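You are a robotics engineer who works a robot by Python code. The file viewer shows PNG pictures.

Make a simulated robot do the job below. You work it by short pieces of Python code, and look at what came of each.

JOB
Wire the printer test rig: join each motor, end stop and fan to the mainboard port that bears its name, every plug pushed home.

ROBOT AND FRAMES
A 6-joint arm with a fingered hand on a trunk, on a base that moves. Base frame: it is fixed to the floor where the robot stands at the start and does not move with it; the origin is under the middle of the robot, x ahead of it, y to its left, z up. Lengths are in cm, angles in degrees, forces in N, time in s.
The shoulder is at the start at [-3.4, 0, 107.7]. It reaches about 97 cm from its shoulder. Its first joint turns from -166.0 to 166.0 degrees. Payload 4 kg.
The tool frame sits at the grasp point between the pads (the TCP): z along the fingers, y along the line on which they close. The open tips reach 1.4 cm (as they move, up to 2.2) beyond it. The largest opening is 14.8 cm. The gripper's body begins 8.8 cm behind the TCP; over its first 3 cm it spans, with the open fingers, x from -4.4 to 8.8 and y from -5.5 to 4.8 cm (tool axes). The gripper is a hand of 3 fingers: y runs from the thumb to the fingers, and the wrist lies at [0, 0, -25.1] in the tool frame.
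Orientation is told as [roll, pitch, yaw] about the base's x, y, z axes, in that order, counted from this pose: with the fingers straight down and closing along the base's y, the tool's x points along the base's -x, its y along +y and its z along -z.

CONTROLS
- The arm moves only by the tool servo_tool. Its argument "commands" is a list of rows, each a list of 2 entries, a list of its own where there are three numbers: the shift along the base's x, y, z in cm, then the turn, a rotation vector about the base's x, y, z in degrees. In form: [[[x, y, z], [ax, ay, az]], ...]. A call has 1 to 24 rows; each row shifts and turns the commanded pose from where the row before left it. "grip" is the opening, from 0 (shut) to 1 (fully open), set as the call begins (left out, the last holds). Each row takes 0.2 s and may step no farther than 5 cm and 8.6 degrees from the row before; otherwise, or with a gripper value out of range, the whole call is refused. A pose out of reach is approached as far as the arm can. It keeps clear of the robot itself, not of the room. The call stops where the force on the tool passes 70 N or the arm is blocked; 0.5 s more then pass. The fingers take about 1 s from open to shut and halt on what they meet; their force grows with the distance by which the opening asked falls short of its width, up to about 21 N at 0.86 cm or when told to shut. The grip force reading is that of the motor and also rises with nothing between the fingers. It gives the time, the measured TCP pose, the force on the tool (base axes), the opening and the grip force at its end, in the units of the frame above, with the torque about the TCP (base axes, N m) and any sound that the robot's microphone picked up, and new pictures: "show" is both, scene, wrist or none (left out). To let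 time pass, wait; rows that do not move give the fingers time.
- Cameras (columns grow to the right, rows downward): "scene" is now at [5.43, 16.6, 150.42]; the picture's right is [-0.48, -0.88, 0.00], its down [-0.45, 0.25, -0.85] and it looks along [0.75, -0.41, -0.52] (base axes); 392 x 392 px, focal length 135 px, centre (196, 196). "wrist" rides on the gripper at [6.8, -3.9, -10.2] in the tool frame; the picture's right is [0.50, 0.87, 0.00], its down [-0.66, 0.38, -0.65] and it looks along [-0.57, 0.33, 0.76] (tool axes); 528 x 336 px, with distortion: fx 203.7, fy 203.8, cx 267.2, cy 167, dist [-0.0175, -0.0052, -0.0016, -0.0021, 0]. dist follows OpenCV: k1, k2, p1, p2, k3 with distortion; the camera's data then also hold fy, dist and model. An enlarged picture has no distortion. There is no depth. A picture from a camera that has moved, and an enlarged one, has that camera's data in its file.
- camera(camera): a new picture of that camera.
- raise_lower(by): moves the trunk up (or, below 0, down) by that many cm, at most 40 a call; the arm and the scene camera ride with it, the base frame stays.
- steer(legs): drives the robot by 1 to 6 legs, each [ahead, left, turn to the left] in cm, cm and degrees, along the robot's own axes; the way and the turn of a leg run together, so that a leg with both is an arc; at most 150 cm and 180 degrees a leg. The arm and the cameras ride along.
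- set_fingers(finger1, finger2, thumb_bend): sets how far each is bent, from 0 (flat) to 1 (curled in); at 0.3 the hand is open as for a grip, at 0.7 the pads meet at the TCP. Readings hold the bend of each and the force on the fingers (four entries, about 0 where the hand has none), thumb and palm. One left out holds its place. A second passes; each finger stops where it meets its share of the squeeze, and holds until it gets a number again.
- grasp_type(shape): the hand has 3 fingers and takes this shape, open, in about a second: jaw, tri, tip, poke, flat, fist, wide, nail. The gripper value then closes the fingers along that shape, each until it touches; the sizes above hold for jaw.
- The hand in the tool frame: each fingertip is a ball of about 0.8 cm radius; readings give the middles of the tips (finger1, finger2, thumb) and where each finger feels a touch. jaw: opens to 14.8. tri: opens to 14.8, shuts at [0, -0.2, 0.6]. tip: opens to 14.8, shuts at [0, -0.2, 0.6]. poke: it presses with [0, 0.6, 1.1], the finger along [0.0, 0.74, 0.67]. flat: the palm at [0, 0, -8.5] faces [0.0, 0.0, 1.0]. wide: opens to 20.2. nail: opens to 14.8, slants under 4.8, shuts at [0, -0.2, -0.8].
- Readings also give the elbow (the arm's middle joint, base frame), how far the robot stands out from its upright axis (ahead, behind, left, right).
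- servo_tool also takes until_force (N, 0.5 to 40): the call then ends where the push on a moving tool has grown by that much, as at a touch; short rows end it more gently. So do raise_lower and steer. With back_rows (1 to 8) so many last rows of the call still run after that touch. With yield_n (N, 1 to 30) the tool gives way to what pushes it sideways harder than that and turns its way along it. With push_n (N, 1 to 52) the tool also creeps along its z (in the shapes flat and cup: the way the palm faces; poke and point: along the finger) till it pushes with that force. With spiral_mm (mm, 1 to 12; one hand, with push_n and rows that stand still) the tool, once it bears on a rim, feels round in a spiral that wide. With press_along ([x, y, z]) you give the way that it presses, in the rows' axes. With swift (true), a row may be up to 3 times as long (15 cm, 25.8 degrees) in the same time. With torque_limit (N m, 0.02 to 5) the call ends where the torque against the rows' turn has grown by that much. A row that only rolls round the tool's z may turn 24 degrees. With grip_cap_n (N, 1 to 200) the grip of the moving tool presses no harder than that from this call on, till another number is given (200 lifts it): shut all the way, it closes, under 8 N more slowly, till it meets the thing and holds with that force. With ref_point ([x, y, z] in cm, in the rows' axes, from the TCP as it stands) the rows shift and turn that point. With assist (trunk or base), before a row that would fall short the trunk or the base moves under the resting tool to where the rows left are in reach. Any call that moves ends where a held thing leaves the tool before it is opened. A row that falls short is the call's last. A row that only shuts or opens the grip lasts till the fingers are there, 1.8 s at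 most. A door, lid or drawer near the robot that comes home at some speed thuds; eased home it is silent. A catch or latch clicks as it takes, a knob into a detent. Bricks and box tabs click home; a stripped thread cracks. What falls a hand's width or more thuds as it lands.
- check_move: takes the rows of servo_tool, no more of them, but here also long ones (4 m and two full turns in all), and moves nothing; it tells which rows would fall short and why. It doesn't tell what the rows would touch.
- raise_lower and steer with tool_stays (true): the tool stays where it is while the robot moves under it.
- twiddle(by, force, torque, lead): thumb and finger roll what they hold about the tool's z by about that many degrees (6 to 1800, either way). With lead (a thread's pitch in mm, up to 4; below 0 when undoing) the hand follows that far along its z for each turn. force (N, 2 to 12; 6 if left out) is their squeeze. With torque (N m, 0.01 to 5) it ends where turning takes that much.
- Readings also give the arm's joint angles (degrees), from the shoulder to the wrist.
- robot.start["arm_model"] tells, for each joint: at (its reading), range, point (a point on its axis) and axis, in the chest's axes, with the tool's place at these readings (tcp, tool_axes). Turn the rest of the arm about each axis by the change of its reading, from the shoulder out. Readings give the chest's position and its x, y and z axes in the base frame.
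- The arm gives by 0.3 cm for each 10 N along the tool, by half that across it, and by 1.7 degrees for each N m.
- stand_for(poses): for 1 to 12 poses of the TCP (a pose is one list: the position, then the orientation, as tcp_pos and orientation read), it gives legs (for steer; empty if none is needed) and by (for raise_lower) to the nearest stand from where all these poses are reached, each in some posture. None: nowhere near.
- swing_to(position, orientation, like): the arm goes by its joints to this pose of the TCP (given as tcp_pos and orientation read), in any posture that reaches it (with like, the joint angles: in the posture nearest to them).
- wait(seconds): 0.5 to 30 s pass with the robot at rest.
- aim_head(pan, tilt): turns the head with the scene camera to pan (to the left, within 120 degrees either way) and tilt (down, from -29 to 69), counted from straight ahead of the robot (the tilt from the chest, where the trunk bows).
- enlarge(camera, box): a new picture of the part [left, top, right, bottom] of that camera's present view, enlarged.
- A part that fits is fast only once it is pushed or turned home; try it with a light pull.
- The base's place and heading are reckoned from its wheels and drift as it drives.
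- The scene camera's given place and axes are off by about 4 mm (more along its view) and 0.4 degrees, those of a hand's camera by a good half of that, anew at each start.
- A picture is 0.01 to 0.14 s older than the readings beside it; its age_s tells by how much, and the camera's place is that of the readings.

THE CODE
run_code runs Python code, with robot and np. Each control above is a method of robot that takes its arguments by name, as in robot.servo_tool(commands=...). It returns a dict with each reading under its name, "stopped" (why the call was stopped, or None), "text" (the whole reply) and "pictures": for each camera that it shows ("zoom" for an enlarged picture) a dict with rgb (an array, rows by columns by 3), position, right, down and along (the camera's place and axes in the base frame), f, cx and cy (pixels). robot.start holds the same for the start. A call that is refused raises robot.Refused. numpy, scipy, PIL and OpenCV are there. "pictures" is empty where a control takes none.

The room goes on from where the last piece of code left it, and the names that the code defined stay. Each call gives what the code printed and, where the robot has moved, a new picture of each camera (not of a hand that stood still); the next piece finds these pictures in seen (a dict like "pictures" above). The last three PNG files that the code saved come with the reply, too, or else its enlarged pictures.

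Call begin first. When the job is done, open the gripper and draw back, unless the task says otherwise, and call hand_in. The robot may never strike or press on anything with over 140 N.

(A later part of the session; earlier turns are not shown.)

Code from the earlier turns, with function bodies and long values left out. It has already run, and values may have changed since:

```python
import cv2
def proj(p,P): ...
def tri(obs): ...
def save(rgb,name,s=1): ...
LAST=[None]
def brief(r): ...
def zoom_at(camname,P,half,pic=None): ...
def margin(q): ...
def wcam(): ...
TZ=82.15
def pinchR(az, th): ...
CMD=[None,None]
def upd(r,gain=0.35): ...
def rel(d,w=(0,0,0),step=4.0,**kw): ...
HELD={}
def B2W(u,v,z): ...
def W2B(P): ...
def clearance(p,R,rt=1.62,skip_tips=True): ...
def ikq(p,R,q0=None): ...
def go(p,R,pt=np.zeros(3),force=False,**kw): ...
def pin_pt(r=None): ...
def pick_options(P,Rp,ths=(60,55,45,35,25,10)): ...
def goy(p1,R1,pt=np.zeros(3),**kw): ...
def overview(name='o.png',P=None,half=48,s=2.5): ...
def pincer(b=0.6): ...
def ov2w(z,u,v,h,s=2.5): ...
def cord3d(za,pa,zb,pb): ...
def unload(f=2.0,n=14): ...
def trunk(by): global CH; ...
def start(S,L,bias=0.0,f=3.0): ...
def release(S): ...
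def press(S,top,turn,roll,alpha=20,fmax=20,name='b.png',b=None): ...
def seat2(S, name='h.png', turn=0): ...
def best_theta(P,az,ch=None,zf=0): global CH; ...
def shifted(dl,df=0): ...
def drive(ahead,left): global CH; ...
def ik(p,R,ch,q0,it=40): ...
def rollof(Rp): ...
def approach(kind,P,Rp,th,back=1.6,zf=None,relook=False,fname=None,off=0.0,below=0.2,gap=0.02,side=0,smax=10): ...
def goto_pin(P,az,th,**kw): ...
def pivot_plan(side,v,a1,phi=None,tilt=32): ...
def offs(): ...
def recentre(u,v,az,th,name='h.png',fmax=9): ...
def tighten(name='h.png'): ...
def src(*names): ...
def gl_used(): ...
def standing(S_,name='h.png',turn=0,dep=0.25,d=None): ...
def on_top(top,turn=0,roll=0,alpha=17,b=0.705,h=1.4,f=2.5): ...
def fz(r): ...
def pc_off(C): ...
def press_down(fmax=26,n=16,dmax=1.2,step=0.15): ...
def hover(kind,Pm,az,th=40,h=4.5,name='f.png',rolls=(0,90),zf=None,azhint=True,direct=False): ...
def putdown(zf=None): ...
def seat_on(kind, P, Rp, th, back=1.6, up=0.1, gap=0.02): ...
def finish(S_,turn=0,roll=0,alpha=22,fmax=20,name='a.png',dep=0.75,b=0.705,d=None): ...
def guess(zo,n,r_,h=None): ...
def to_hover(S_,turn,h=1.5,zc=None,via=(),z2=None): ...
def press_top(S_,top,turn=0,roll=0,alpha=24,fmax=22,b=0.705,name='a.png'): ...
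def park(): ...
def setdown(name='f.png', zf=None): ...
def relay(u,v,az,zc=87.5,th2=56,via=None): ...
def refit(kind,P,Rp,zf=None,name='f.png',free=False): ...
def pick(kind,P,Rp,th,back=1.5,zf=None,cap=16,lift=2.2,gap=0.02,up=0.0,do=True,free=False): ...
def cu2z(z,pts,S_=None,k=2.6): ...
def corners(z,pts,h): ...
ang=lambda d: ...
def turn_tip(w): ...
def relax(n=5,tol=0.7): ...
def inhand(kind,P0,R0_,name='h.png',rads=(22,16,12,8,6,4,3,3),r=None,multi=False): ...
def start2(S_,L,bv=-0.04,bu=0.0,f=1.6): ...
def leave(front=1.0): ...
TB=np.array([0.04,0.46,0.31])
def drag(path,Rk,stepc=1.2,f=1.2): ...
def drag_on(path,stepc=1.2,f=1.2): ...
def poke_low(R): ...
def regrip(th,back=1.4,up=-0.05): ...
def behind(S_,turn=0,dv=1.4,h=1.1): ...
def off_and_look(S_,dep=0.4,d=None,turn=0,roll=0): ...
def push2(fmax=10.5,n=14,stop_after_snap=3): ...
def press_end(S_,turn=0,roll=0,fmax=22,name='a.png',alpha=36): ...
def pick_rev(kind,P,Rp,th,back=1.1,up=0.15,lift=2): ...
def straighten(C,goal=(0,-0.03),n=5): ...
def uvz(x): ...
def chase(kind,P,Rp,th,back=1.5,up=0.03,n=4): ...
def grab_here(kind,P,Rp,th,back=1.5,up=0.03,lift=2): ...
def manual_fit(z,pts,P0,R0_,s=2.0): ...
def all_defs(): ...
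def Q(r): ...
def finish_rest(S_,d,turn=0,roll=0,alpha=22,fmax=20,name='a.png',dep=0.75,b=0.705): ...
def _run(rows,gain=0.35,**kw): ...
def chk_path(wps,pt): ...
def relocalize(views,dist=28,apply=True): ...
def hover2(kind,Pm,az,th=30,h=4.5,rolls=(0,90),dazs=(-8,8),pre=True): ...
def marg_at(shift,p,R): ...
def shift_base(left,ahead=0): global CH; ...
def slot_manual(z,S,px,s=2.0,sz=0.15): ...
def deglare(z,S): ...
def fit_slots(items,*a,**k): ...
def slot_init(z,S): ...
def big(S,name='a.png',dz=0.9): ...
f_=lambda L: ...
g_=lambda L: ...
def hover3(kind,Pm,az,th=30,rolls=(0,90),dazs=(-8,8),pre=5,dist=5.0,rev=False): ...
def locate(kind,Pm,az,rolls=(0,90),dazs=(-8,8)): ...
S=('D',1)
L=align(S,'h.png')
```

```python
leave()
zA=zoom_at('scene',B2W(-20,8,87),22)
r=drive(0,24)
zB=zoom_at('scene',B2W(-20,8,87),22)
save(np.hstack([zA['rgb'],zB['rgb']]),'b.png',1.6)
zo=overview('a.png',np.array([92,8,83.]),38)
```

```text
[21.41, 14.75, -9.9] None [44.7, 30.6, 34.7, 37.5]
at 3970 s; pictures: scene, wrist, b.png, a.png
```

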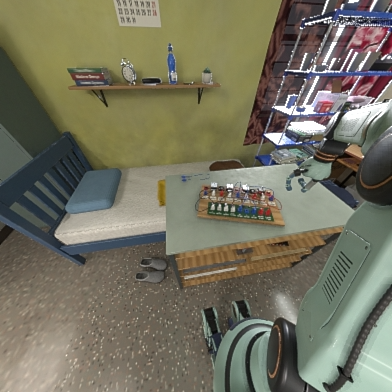

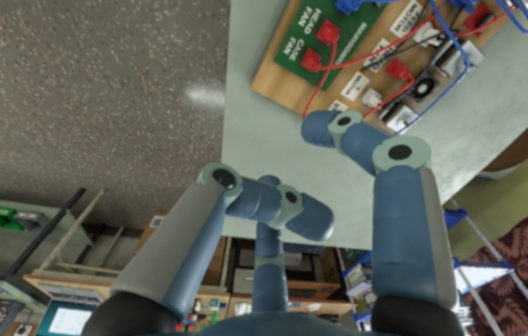

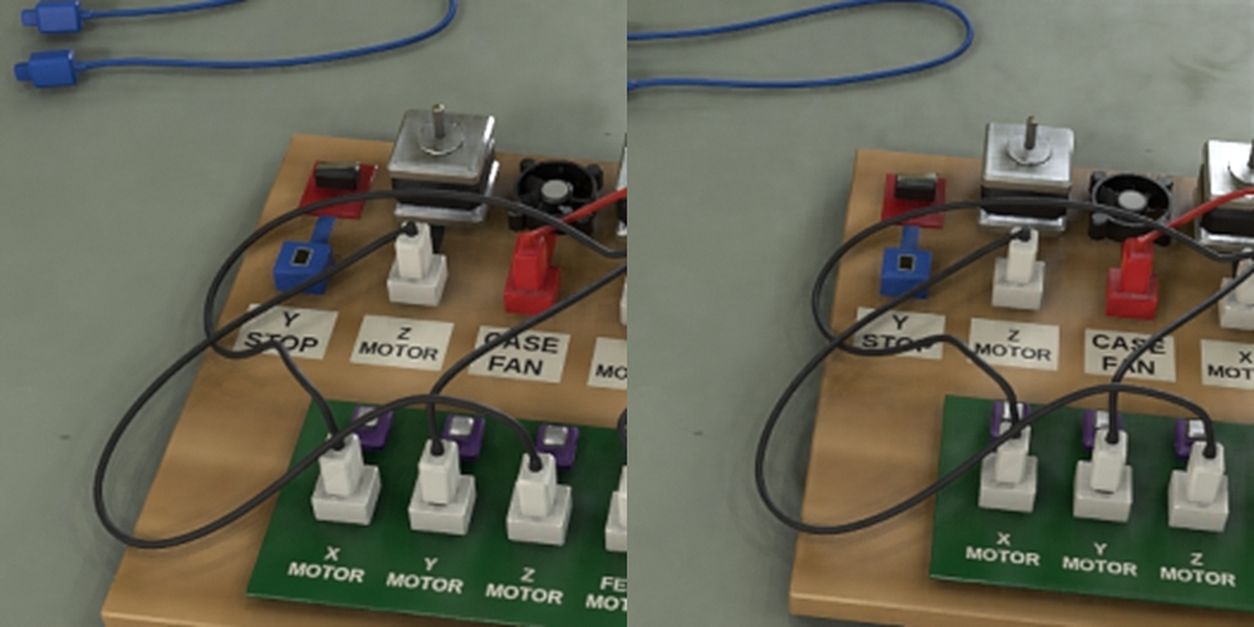

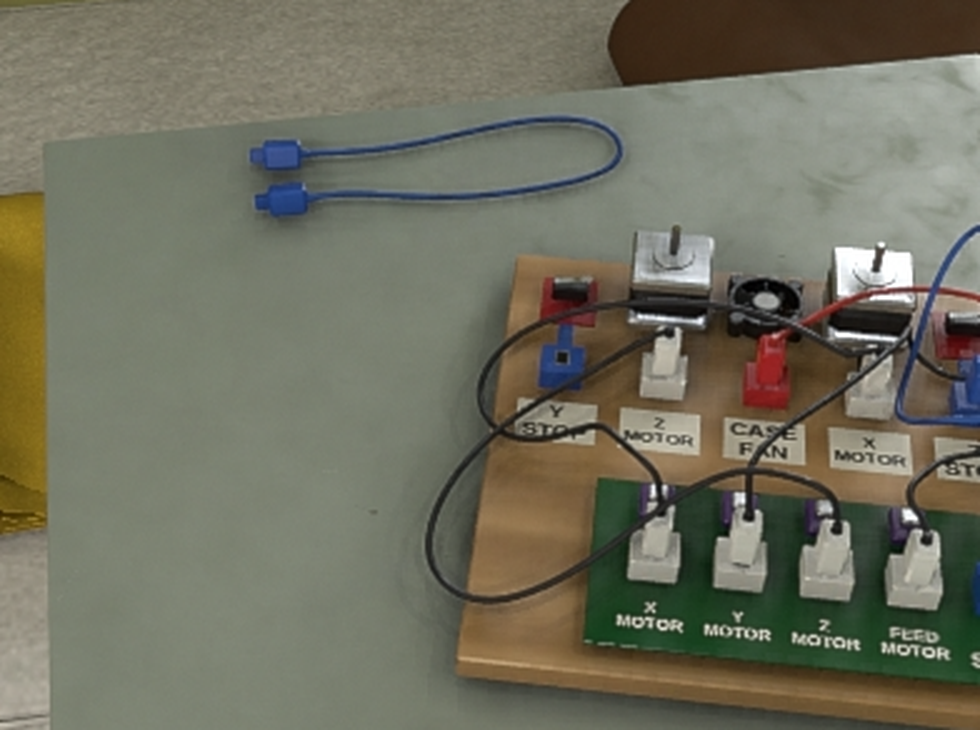

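```python
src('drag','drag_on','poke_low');print(TB)
s_=1.6;f_=lambda L:[(u/s_,v/s_) for u,v in L];g_=lambda L:[((u-627)/s_,v/s_) for u,v in L]
X_,e_=tri([(zA,301/s_,256/s_),(zB,(906-627)/s_,262/s_)]);print('slot D0',W2B(X_),e_)
_=cord3d(zA,f_([(400,235),(350,262),(300,290),(250,318),(200,350),(140,405),(100,480)]),zB,g_([(1022,232),(970,260),(920,288),(870,320),(820,355),(780,400),(760,460),(765,490)]))
for nm,px in (('near nose',(255,202)),('near rear',(305,198)),('far nose',(250,156)),('far rear',(300,155))):print(nm,ov2w(zo,*px,TZ+0.8))
for nm,px in (('near cord',(350,194)),('near cord',(450,198)),('near cord',(560,185)),('bend',(622,152)),('far cord',(560,118)),('far cord',(450,136)),('far cord',(350,151)),('edge',(300,122)),('edge',(560,98)),('corner',(517,258))):print(nm,ov2w(zo,*px,TZ+0.2))
save(zo['rgb'],'a.png')
```

```text
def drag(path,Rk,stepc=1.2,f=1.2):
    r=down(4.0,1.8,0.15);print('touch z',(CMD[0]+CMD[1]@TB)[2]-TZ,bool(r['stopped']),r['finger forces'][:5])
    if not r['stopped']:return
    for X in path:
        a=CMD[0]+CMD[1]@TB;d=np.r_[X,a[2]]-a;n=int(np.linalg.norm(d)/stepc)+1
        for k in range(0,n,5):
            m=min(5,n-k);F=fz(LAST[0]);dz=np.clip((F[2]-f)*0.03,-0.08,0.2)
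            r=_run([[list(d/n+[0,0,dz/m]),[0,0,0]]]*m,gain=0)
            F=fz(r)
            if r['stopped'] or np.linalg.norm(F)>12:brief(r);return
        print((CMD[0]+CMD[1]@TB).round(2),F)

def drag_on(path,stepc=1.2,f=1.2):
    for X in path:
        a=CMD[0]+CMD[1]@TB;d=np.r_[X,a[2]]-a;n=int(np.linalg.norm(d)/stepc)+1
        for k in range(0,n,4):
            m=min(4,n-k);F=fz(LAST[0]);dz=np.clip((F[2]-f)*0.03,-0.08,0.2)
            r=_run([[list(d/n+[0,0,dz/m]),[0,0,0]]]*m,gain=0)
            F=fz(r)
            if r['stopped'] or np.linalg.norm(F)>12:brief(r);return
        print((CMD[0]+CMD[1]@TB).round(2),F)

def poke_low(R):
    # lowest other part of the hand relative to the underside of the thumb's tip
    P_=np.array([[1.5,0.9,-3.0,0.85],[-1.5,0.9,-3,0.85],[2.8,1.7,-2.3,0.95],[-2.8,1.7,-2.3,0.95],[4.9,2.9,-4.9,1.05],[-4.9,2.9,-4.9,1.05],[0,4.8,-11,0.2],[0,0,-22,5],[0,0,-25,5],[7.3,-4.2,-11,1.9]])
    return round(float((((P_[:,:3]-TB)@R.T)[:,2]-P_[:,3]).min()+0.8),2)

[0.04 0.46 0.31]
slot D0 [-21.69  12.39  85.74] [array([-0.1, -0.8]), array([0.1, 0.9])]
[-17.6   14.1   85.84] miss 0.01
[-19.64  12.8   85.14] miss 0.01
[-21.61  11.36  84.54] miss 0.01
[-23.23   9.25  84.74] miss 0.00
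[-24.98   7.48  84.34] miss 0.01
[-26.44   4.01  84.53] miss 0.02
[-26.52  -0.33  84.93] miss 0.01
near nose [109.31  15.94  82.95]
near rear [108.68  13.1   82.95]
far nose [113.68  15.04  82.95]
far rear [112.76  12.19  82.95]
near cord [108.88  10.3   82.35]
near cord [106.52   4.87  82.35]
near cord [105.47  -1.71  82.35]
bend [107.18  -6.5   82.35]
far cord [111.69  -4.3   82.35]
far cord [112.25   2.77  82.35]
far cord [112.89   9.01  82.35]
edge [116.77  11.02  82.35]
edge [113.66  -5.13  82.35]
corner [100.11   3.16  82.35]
at 3970 s; pictures: a.png
```

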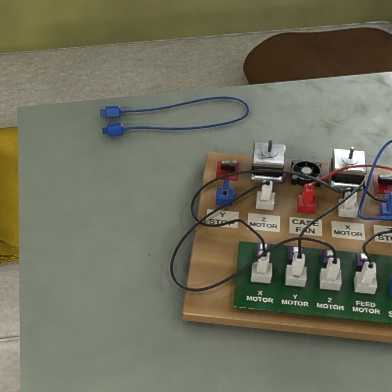

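```python
goy(np.array([66,8,104.]),pinchR(-80,10),step=3.5)
goy(np.array([84,18,100.]),pinchR(-25,40),step=3.0)
r=trunk(-10)
for az_ in (-25,-15,-5):
  for th_ in (50,55,60,65):
    R_=pinchR(az_,th_);o_=[]
    for T_ in ([110,7,TZ+0.8],[110,7,TZ+4],[95,13,TZ+0.8],[80,19,TZ+0.8]):
        q_=ikq(np.array(T_)-R_@TB,R_);o_.append(None if q_ is None else (int(q_[2]),int(q_[3]),int(q_[4]),int(margin(q_))))
    print(az_,th_,o_,poke_low(R_),clearance(np.array([110,7,TZ+0.8])-R_@TB,R_,3))
print(LAST[0]['stands out'])
save(wcam()['rgb'],'a.png',1.4)
```

```text
chest [15.08 15.93 96.85] None
-25 50 [None, None, (80, -80, 25, 66), (112, -104, 34, 34)] 0.58 (5.34, -0.15)
-25 55 [None, None, (83, -97, 27, 63), (114, -113, 39, 32)] 0.33 (5.15, -0.35)
-25 60 [(16, -47, 32, 14), (13, -43, 35, 11), (86, -111, 31, 52), (116, -120, 45, 30)] 0.08 (5.02, -0.54)
-25 65 [(30, -71, 25, 28), (31, -67, 26, 29), (88, -121, 36, 42), (118, -125, 52, 28)] -0.26 (4.73, -0.74)
-15 50 [None, None, (83, -88, 15, 63), (116, -121, 27, 30)] 0.58 (5.01, -0.15)
-15 55 [(18, -23, 29, 16), (12, -20, 34, 10), (87, -116, 18, 47), (118, -131, 33, 28)] 0.33 (4.33, -0.35)
-15 60 [(34, -44, 17, 32), (33, -38, 19, 31), (90, -133, 23, 30), (121, -137, 41, 25)] 0.08 (3.73, -0.54)
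-15 65 [(41, -80, 12, 39), (41, -70, 13, 39), (92, -142, 30, 21), (122, -142, 48, 21)] -0.26 (3.2, -0.74)
-5 50 [None, None, (85, -105, 4, 58), (118, -145, 21, 18)] 0.58 (3.96, -0.15)
-5 55 [(25, 0, 23, -7), (23, 0, 26, -7), (89, -154, 11, 9), (121, -154, 29, 9)] 0.33 (3.26, -0.35)
-5 60 [(37, -1, 10, -7), (36, -1, 13, -7), (92, -165, 19, -1), (123, -158, 37, 5)] 0.08 (2.67, -0.54)
-5 65 [(43, -37, 0, 28), (43, -3, 3, -5), (94, -169, 27, -5), (125, -161, 46, 2)] -0.26 (1.98, -0.74)
[62.5, 31.7, 34.7, 26.0]
at 3980 s; pictures: scene, wrist, a.png
```

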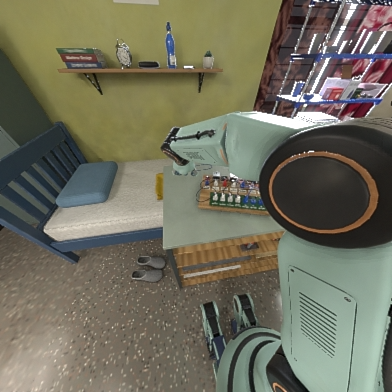

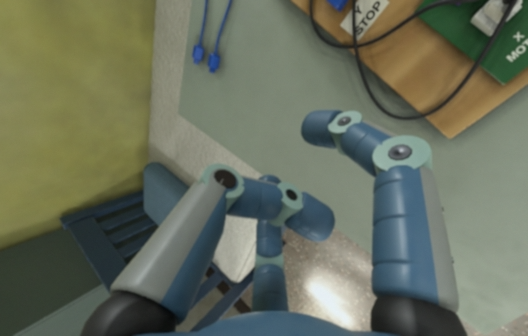

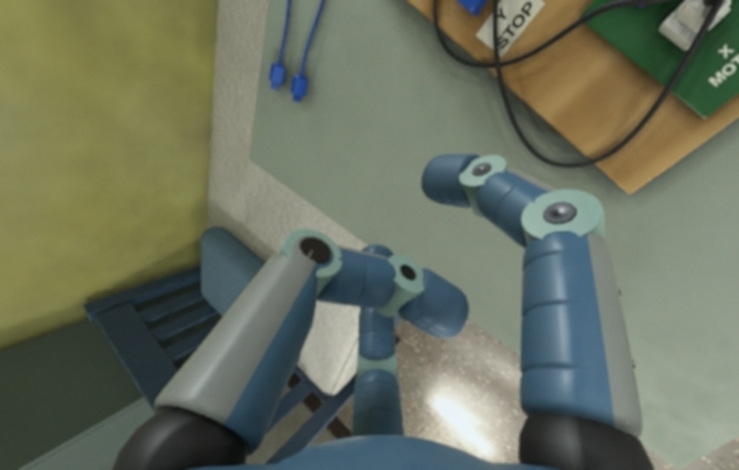

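```python
r=robot.grasp_type(shape='poke');CMD[0]=None;upd(r);print(r['fingertips'])
Rk=pinchR(-14,54)
T_=np.array([108.8,5.3,TZ+3.8]);q_=ikq(T_-Rk@TB,Rk);print(q_,clearance(T_-[0,0,3]-Rk@TB,Rk,3))
goy(np.array([100,11,TZ+9])-Rk@TB,Rk,TB,step=2,force=True) if False else None
go(np.array([100,11,TZ+9])-Rk@TB,Rk,TB,step=2,force=True)
r=go(T_-Rk@TB,Rk,TB,step=1,force=True,until_force=4);brief(r)
w=wcam();im=cv2.resize(w['rgb'],None,fx=2,fy=2)
for X_ in ([108.8,5.3,TZ],):
    u_,v_=proj(w,np.array(X_));cv2.circle(im,(int(2*u_),int(2*v_)),4,(255,255,0),-1)
save(im,'a.png')
zo=overview('b.png',np.array([104,8,83.]),25)
```

```text
[[1.48, 0.78, -2.99], [-1.5, 0.78, -2.83], [-0.01, 0.2, 0.59]]
[  -5.8    59.6    29.75  -20.1    26.21 -156.96] (2.68, -0.31)
tcp [109.02, 5.17, 86.46] o [-54.0, 0.0, 76.1] F [0.3, 0.4, 0.8] w 0.0 gf 0.0 J [-5.7, 60.8, 0.0, 27.2, -18.8, 27.4, -158.5] stop None
at 3990 s; pictures: scene, wrist, a.png, b.png
```

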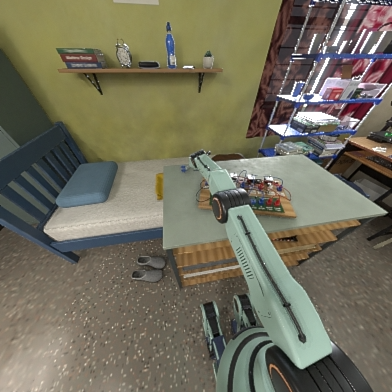

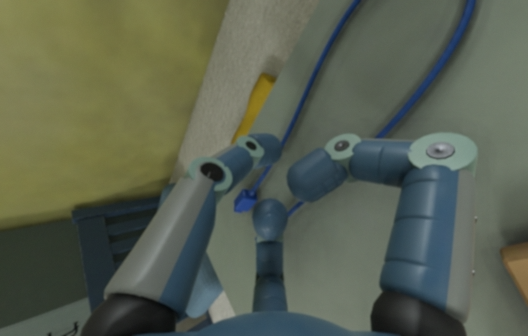

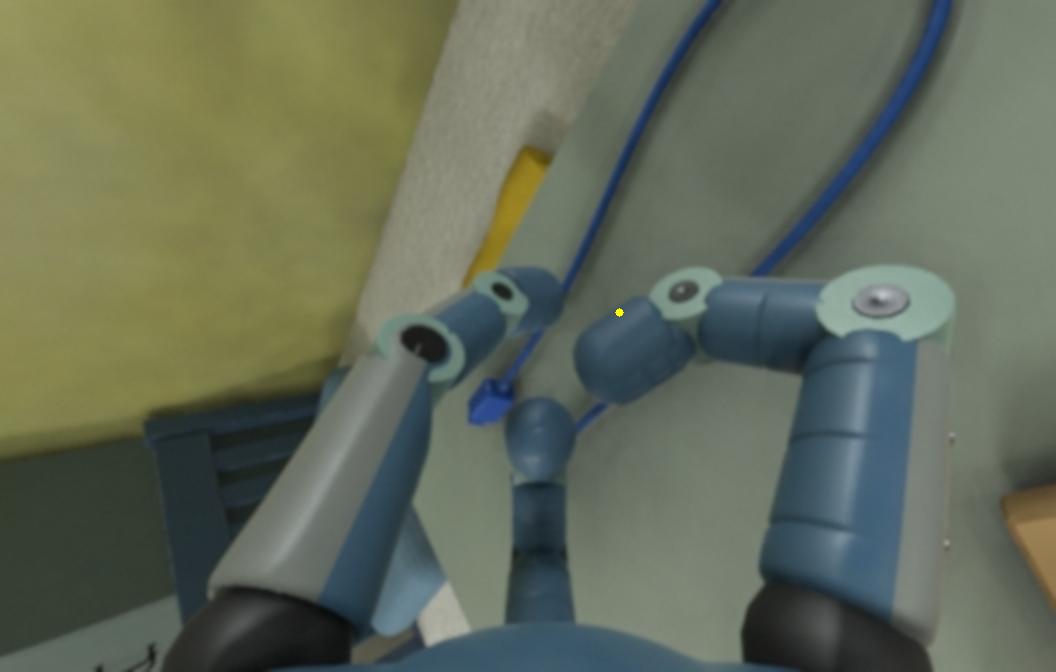

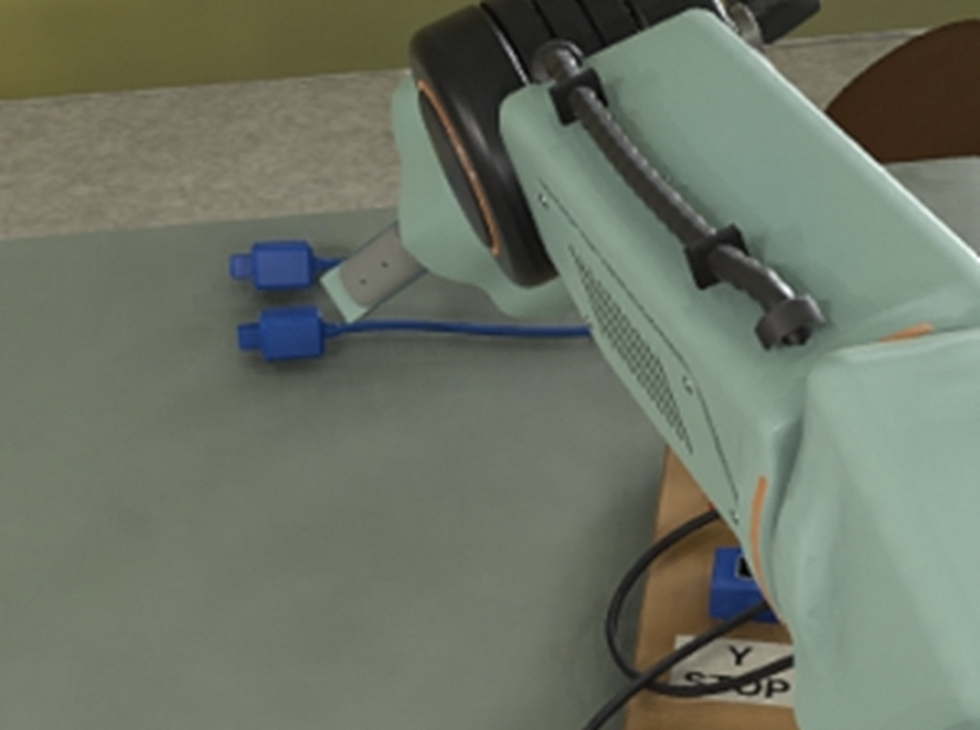

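```python
drag([B2W(-32.8,26,0)[:2],B2W(-34,20,0)[:2]],Rk)
save(wcam()['rgb'],'a.png',1.5)
zo=overview('b.png',np.array([102,10,83.]),30)
```

```text
touch z 0.29570941185173183 True [0.1, 0.0, 0.1, 0.0, 0.4]
[105.59   8.96  82.45] [-0.3 -0.4 -0.6]
[100.84  12.82  82.42] [-0.4 -0.6  0.7]
at 3999 s; pictures: scene, wrist, a.png, b.png
```

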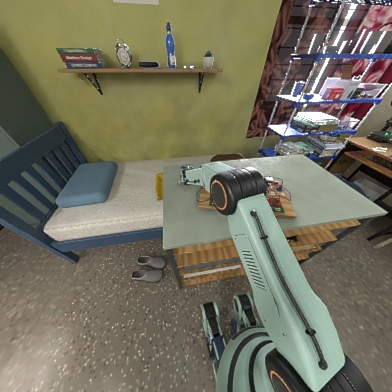

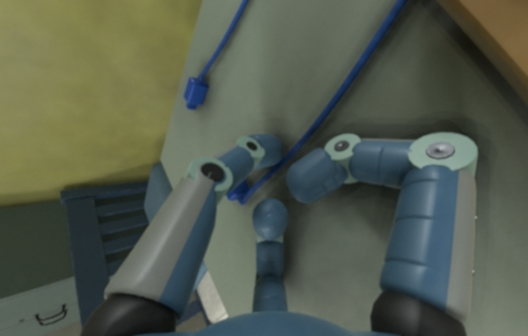

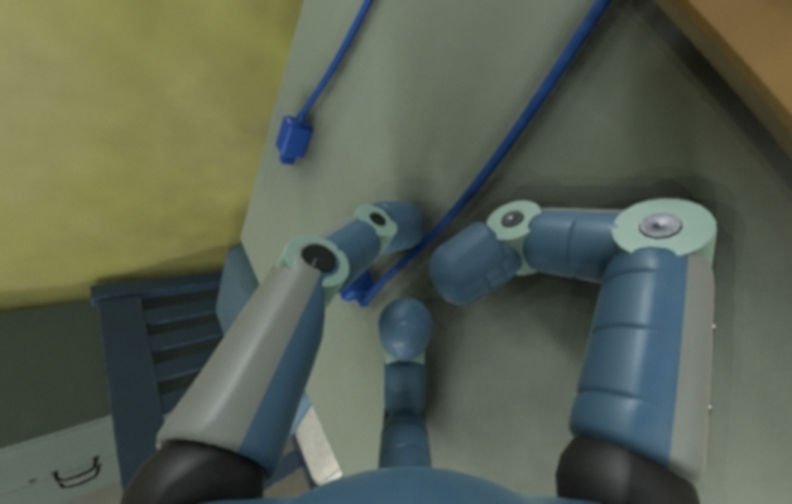

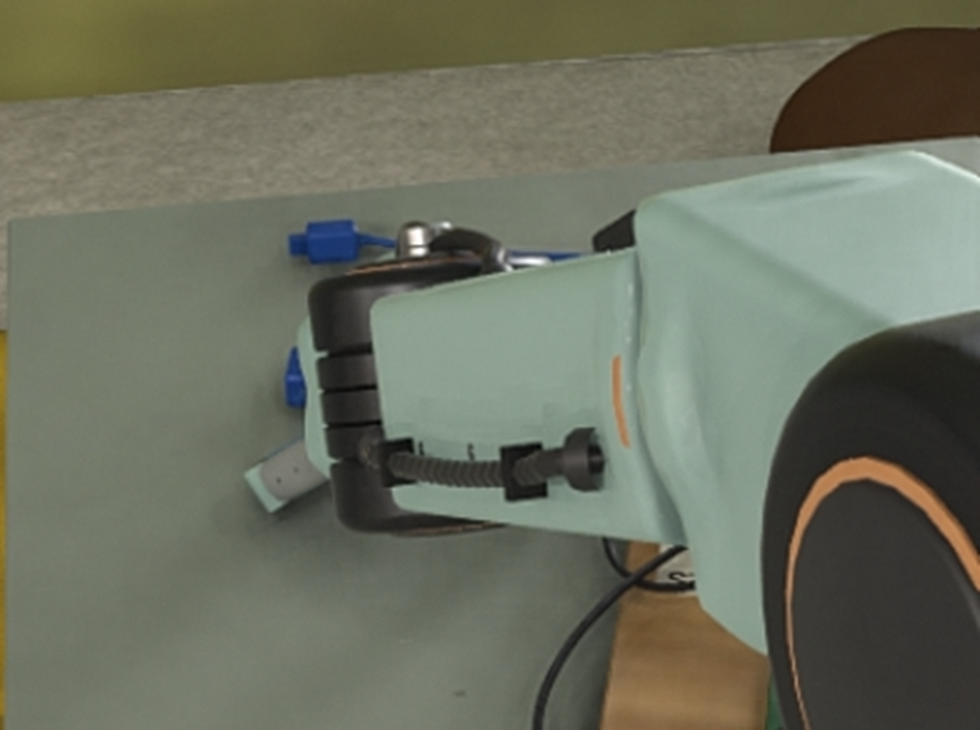

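```python
drag_on([B2W(-33.8,13,0)[:2]])
save(wcam()['rgb'],'a.png',1.5)
zo=overview('b.png',np.array([100,10,83.]),30)
```

```text
[94.55 15.91 82.41] [ 0.6 -1.3  3.6]
at 4001 s; pictures: scene, wrist, a.png, b.png
```

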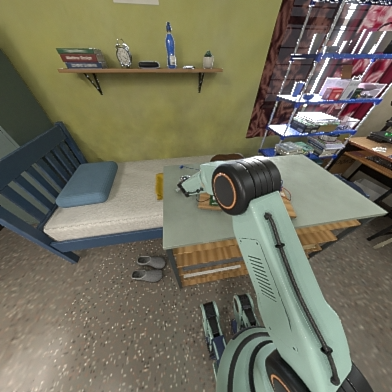

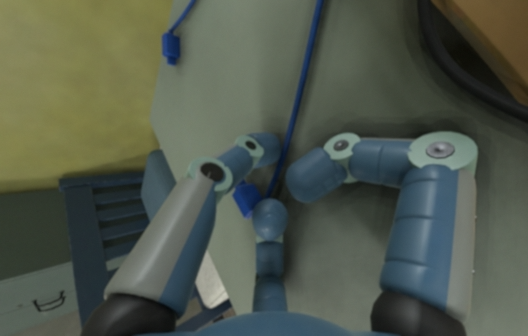

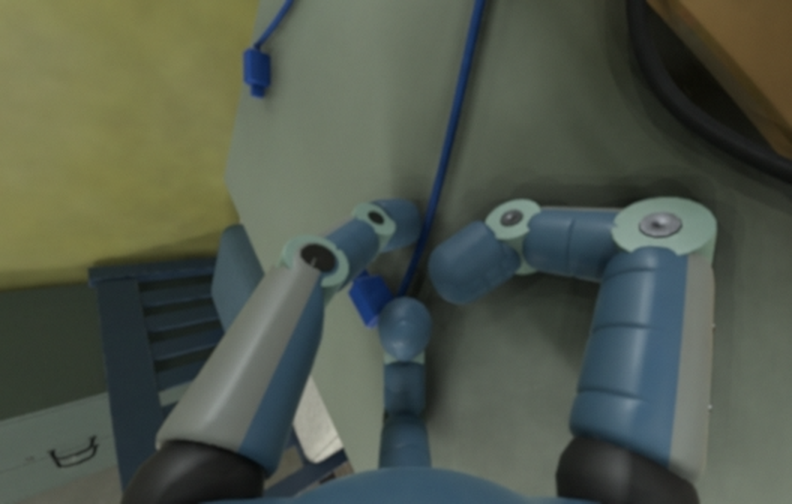

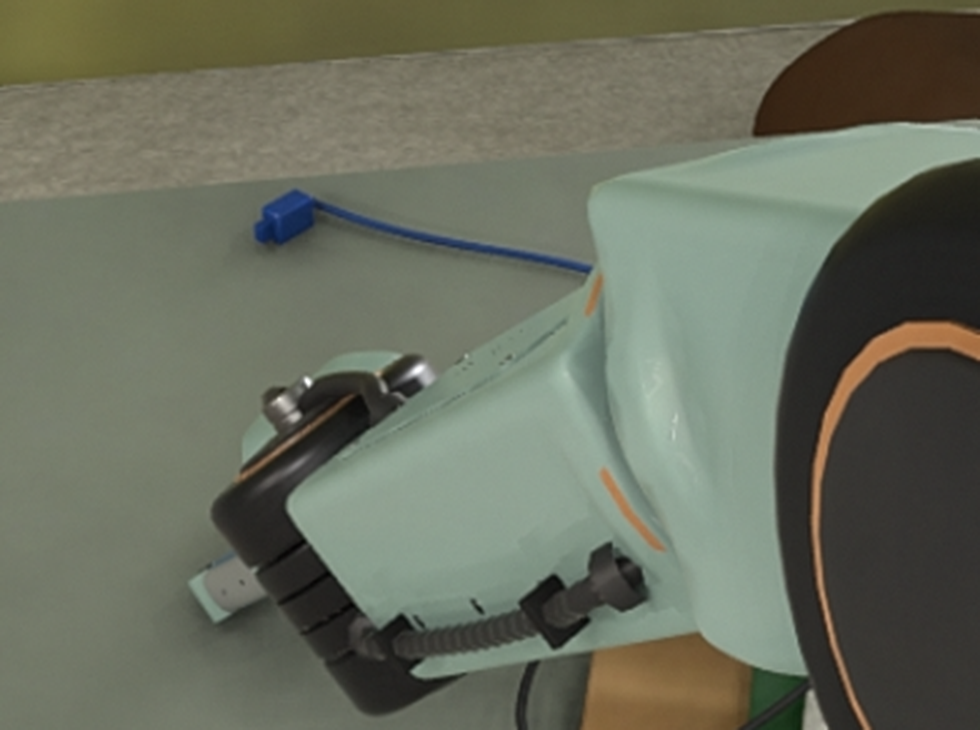

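```python
rel([0,0,1.5],step=0.5);rel([0,0,5],step=1.5)
save(wcam()['rgb'],'a.png',1.5)
Rk2=pinchR(-50,25)
go(np.array([76,12,101.]),Rk2,step=2.5,force=True)
r=robot.grasp_type(shape='jaw');CMD[0]=None;upd(r);r=pincer();print(r['fingertips'])
goy(np.array([62,-14,103.]),pinchR(-90,10),step=3)
zo=overview('b.png',np.array([102,8,83.]),30)
```

```text
[[2.4, 1.37, 0.56], [-2.37, 1.44, 0.59], [-0.01, 2.89, -3.88]]
at 4015 s; pictures: scene, wrist, a.png, b.png
```

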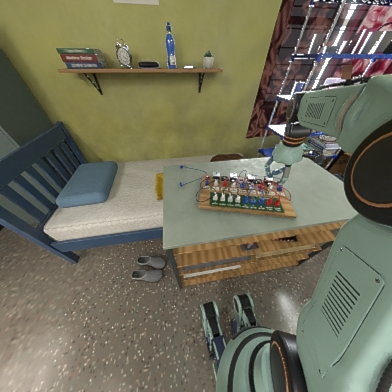

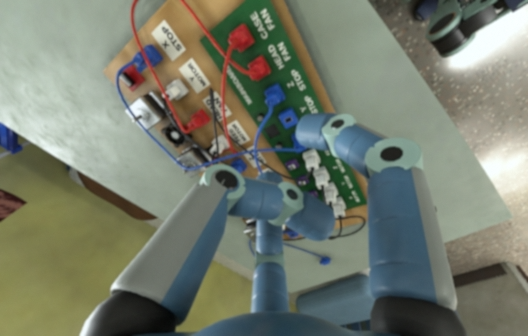

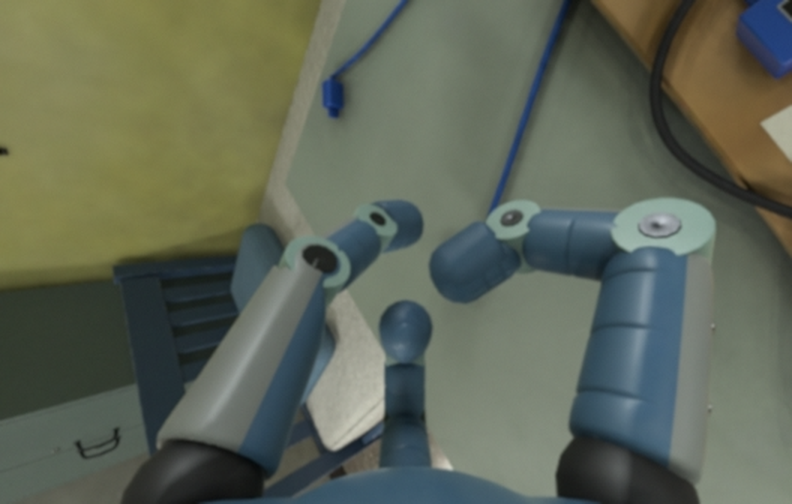

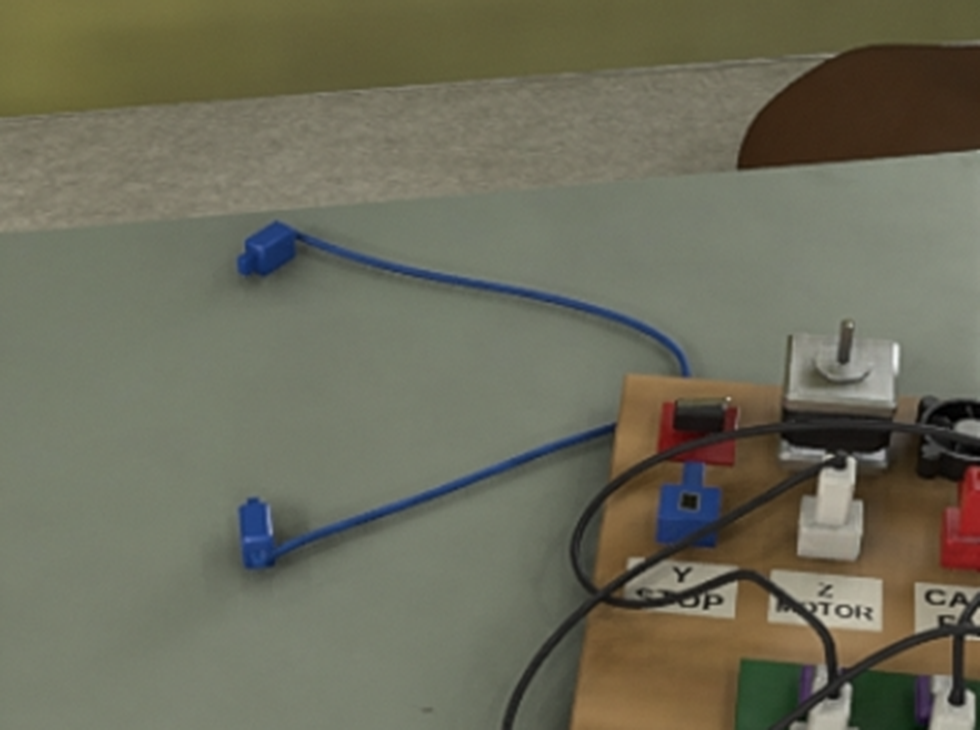

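```python
r=trunk(9.6)
Pm,az=guess(zo,(254,500),(260,562))
goy(np.array([76,12,103.]),pinchR(-50,15),step=3)
Pp,Rp=hover3('b',Pm,az,th=30,pre=6)
pick_options(Pp,Rp)
```

```text
chest [ 14.79  15.99 106.18] None
guess [95.31 20.01 82.85] [-37.78  11.75  82.85] -12
plug mid [94.44 19.56 83.09] az -11.5 pitch -0.9 roll -1.3 [(49.0, 51, 54)]
mid [94.45 19.57 83.07] [-36.99  11.2   83.07] az -11.6 (0, np.float64(-1.6183106762545663)) [(48.0, 51, 54)]
60 (array([ -18.,   47.,   90., -142.,   32.,  -26.]), 22) (6.72, 0.37)
55 (array([ -18.,   46.,   88., -133.,   25.,  -36.]), 31) (6.92, 0.57)
45 (array([-17.,  45.,  81., -90.,  15., -79.]), 66) (7.14, 0.93)
35 (array([ -16.,   47.,   72.,  -36.,   22., -133.]), 39) (7.45, 1.27)
25 (array([ -15.,   51.,   58.,  -16.,   38., -153.]), 19) (7.82, 1.57)
10 None (8.39, 1.92)
at 4024 s; pictures: scene, wrist, f.png
```

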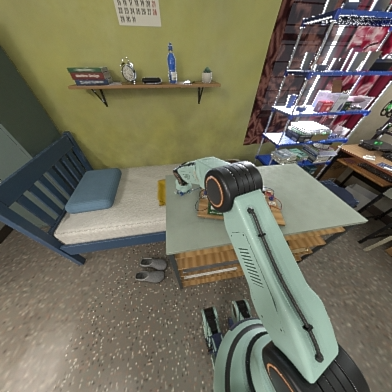

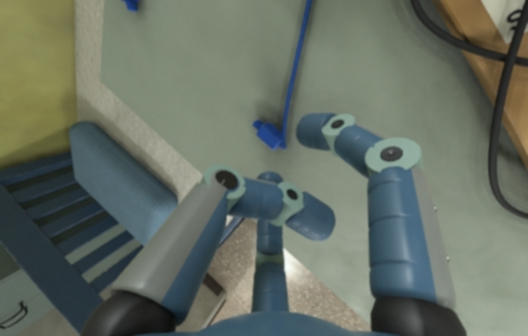

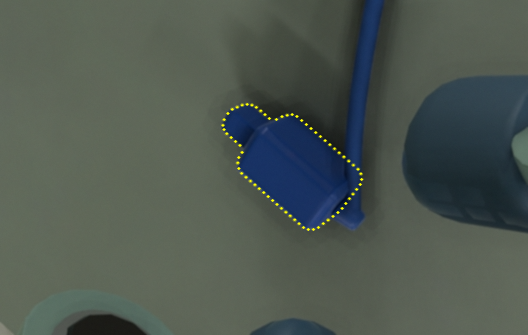

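```python
P2,R2=pick('b',Pp,Rp,28,back=0.85,up=0.18,lift=1.5)
tighten()
```

```text
touch in plug [-0.86 -0.01  0.35] z 83.42 [[1.81, 1.14, 0.6], [-1.77, 1.12, 0.62]]
refit [-37.    11.26  83.04] az -12.3 (51.0, 58, 76)
touch in plug [-0.91  0.03  0.3 ]
b 0.670 [[1.35, 0.26, 0.4], [-1.13, 0.32, 0.4]] [6.2, 6.3]
in hand alpha 67.4 off [ 0.3 -1.   8.8] pinch in plug [-1.07  0.04  0.46] [(51.0, 64, 105)] N [6.4, 6.2] 
skew (-0.06, 0.0)
4039.5 skew (0.02, 0.14) [[1.29, 0.11, 0.44], [-0.99, 0.09, 0.3]] [9.2, 9.2] [0.69, 0.7]
in hand alpha 69.4 off [ 0.1 -1.3  5.9] pinch in plug [-1.07  0.    0.4 ] [(50.0, 58, 105)] N [9.2, 9.1]
at 4040 s; pictures: scene, wrist, f.png, h.png
```

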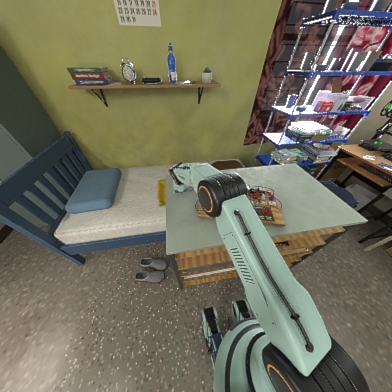

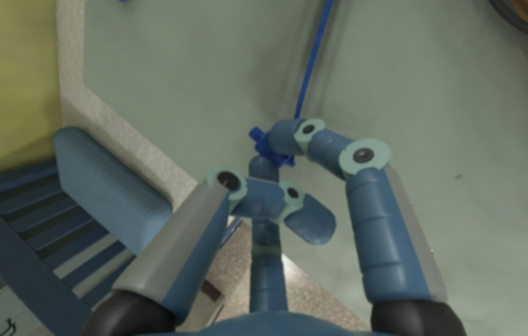

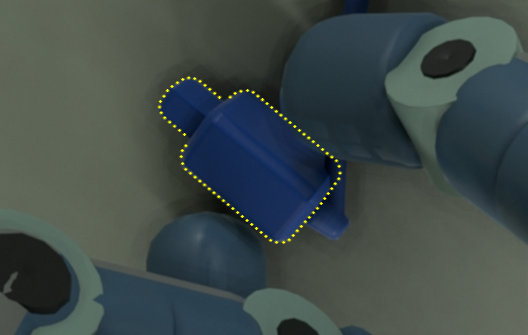

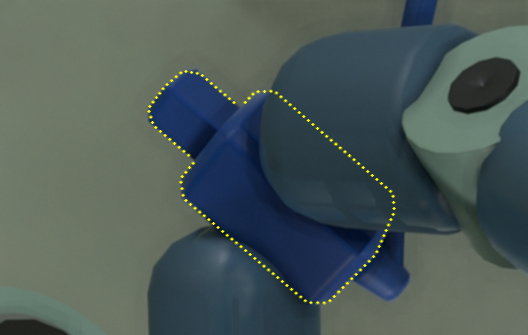

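```python
pin=pin_pt();R_=pinchR(-12,22)
r=goy(np.array([84,21,86.])-R_@pin,R_,pin,step=1.0,astep=4,until_force=3)
zs=zoom_at('scene',np.array([102,10,83.]),30);save(zs['rgb'],'b.png',1.5)
r=goy(np.array([73,23,86.])-R_@pin,R_,pin,step=1.0,astep=4,until_force=3);print(r['joint angles'],r['finger forces'][:2])
save(wcam()['rgb'],'a.png',1.5)
```

```text
[-22.2, 23.0, 0.0, 110.7, -37.4, 20.4, -123.2] [9.1, 9.2]
at 4050 s; pictures: scene, wrist, b.png, a.png
```

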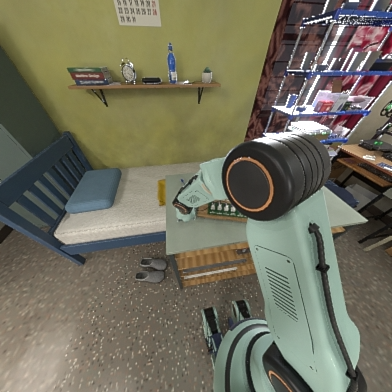

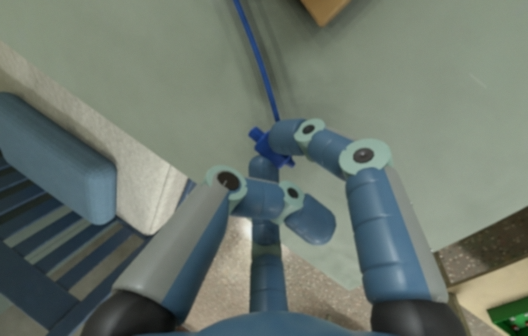

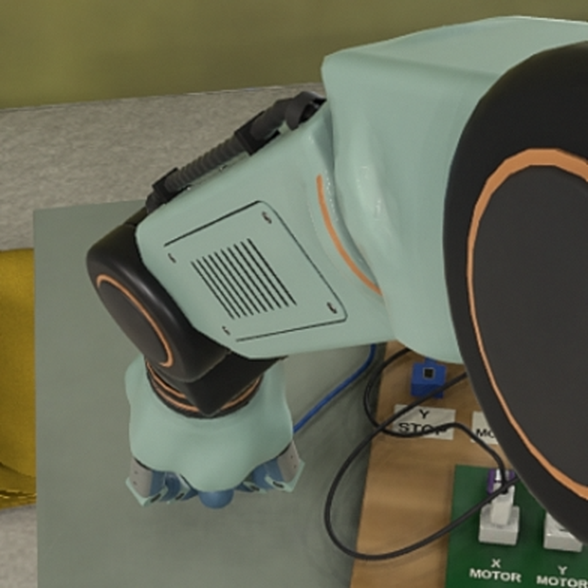

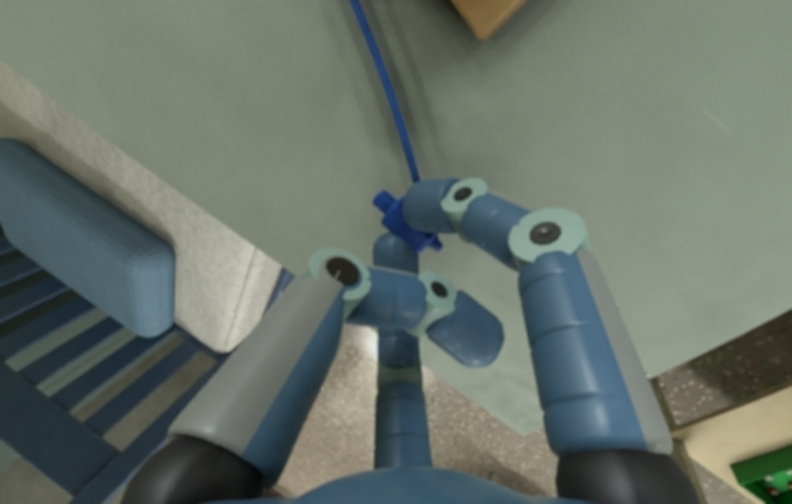

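```python
R_=pinchR(-12,12)
r=goy(np.array([62,24,88.])-R_@pin,R_,pin,step=1.0,astep=4,until_force=3)
R_=pinchR(-12,25)
r=goy(np.array([62,24,104.])-R_@pin,R_,pin,step=1.0,astep=4,until_force=3);print(r['joint angles'],r['finger forces'][:2])
save(wcam()['rgb'],'a.png',1.5)
zo=overview('b.png',np.array([88,16,83.]),40)
```

```text
[-31.2, -7.7, 0.0, 121.9, -29.5, 39.2, -128.1] [9.4, 9.3]
at 4062 s; pictures: scene, wrist, a.png, b.png
```

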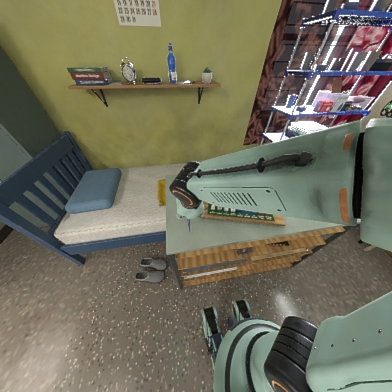

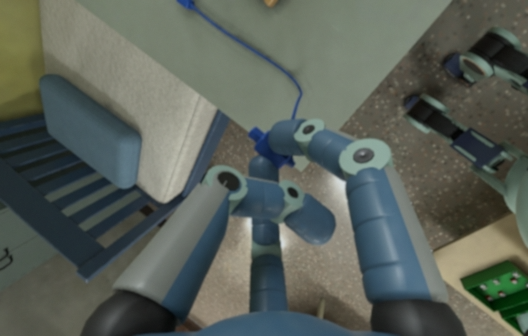

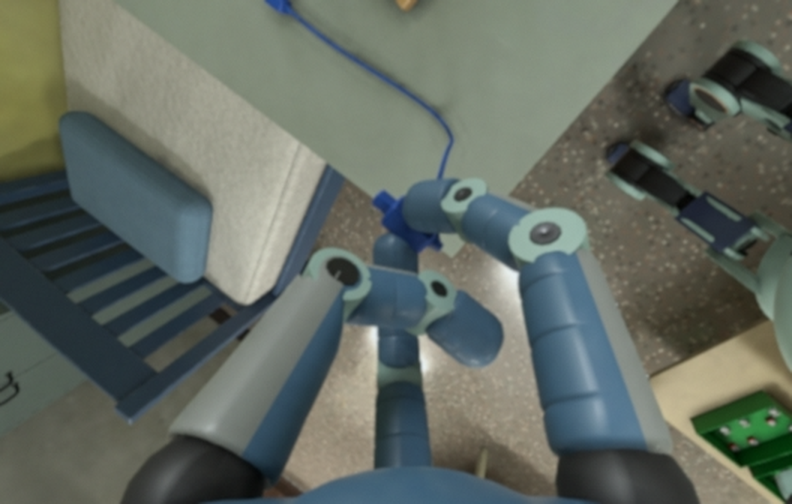

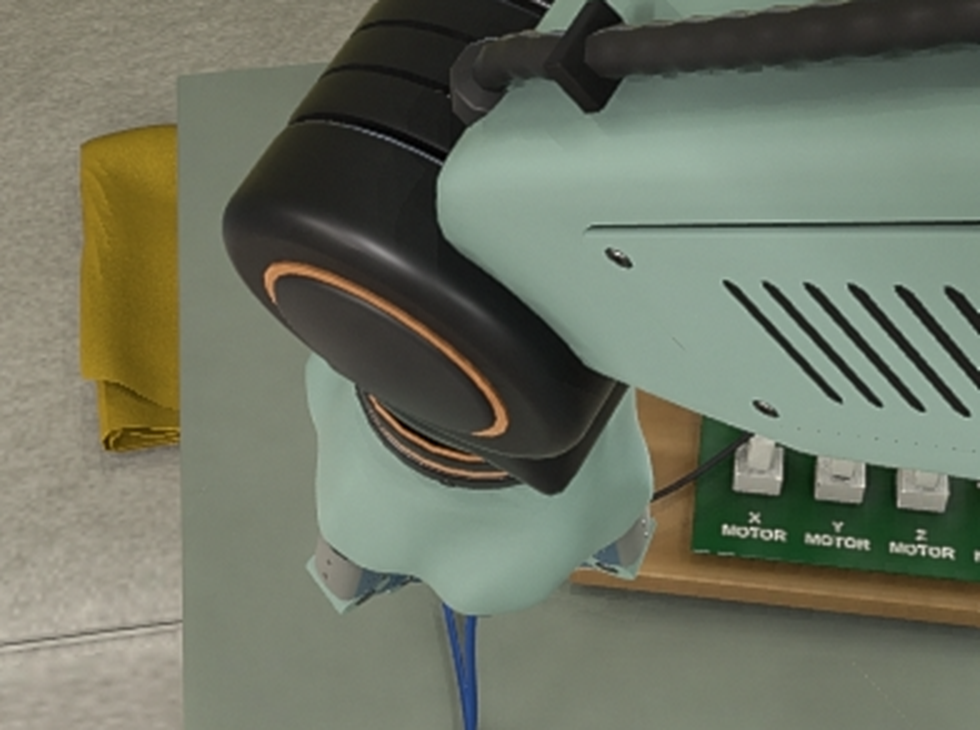

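```python
R_=pinchR(-28,35)
r=goy(np.array([70,27,94.])-R_@pin,R_,pin,step=1.2,astep=4)
uvz_=W2B(np.array([71.5,27.5,83.]));print(uvz_)
R2_=pinchR(-28,55);q_=ikq(np.array([71.5,27.5,83.])-R2_@pin,R2_);print(q_,margin(q_))
r=goy(np.array([71.5,27.5,86.5])-R2_@pin,R2_,pin,step=1.2,astep=4)
save(wcam()['rgb'],'a.png',1.5)
inhand('b',HELD['P'],HELD['R'],'h.png',multi=True)
```

```text
[-33.3 -12.8  83. ]
[ -40.66   36.26  120.41 -110.31   54.05  -20.76] 26.587755544959236
in hand alpha 69.7 off [ 0.1 -0.3  4.9] pinch in plug [-1.06  0.01  0.46] [(47.0, 57, 108)] N [9.2, 9.2]
at 4067 s; pictures: scene, wrist, a.png, h.png
```

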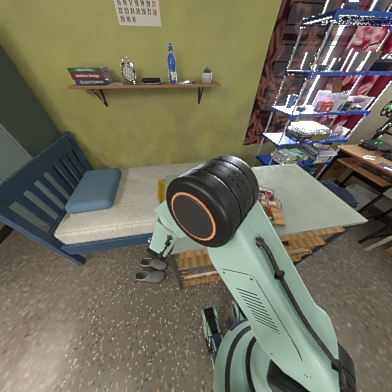

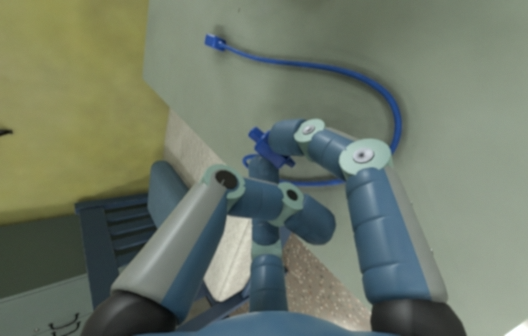

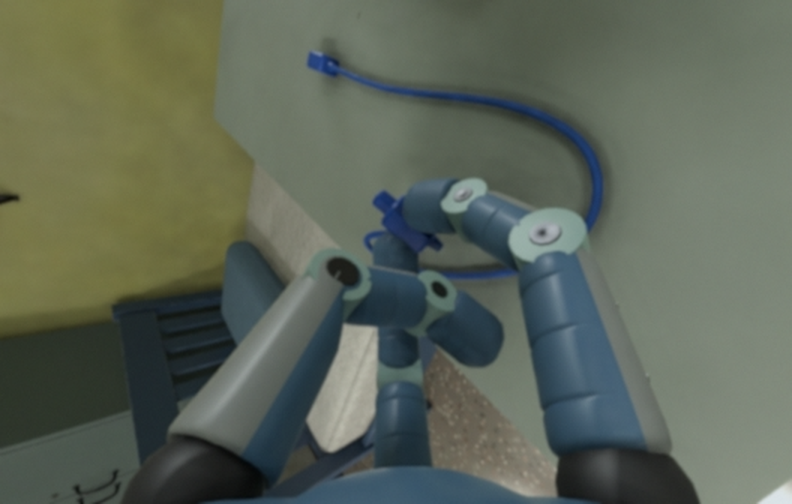

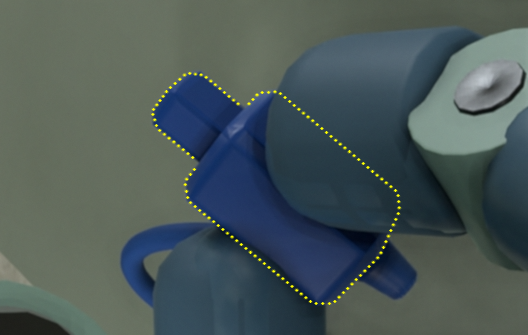

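```python
R2_=pinchR(-32,45)
r=goy(np.array([74,27,89])-R2_@pin,R2_,pin,step=1.0,astep=4)
r=goy(np.array([81,26.5,87])-R2_@pin,R2_,pin,step=1.0,astep=4)
save(wcam()['rgb'],'a.png',1.5)
inhand('b',HELD['P'],HELD['R'],'h.png',multi=True)
zo=overview('b.png',np.array([75,24,83.]),36)
```

```text
in hand alpha 69.9 off [ 0.1 -1.1  5.2] pinch in plug [-1.05  0.01  0.49] [(46.0, 53, 106)] N [9.2, 9.2]
at 4071 s; pictures: scene, wrist, a.png, h.png, b.png
```

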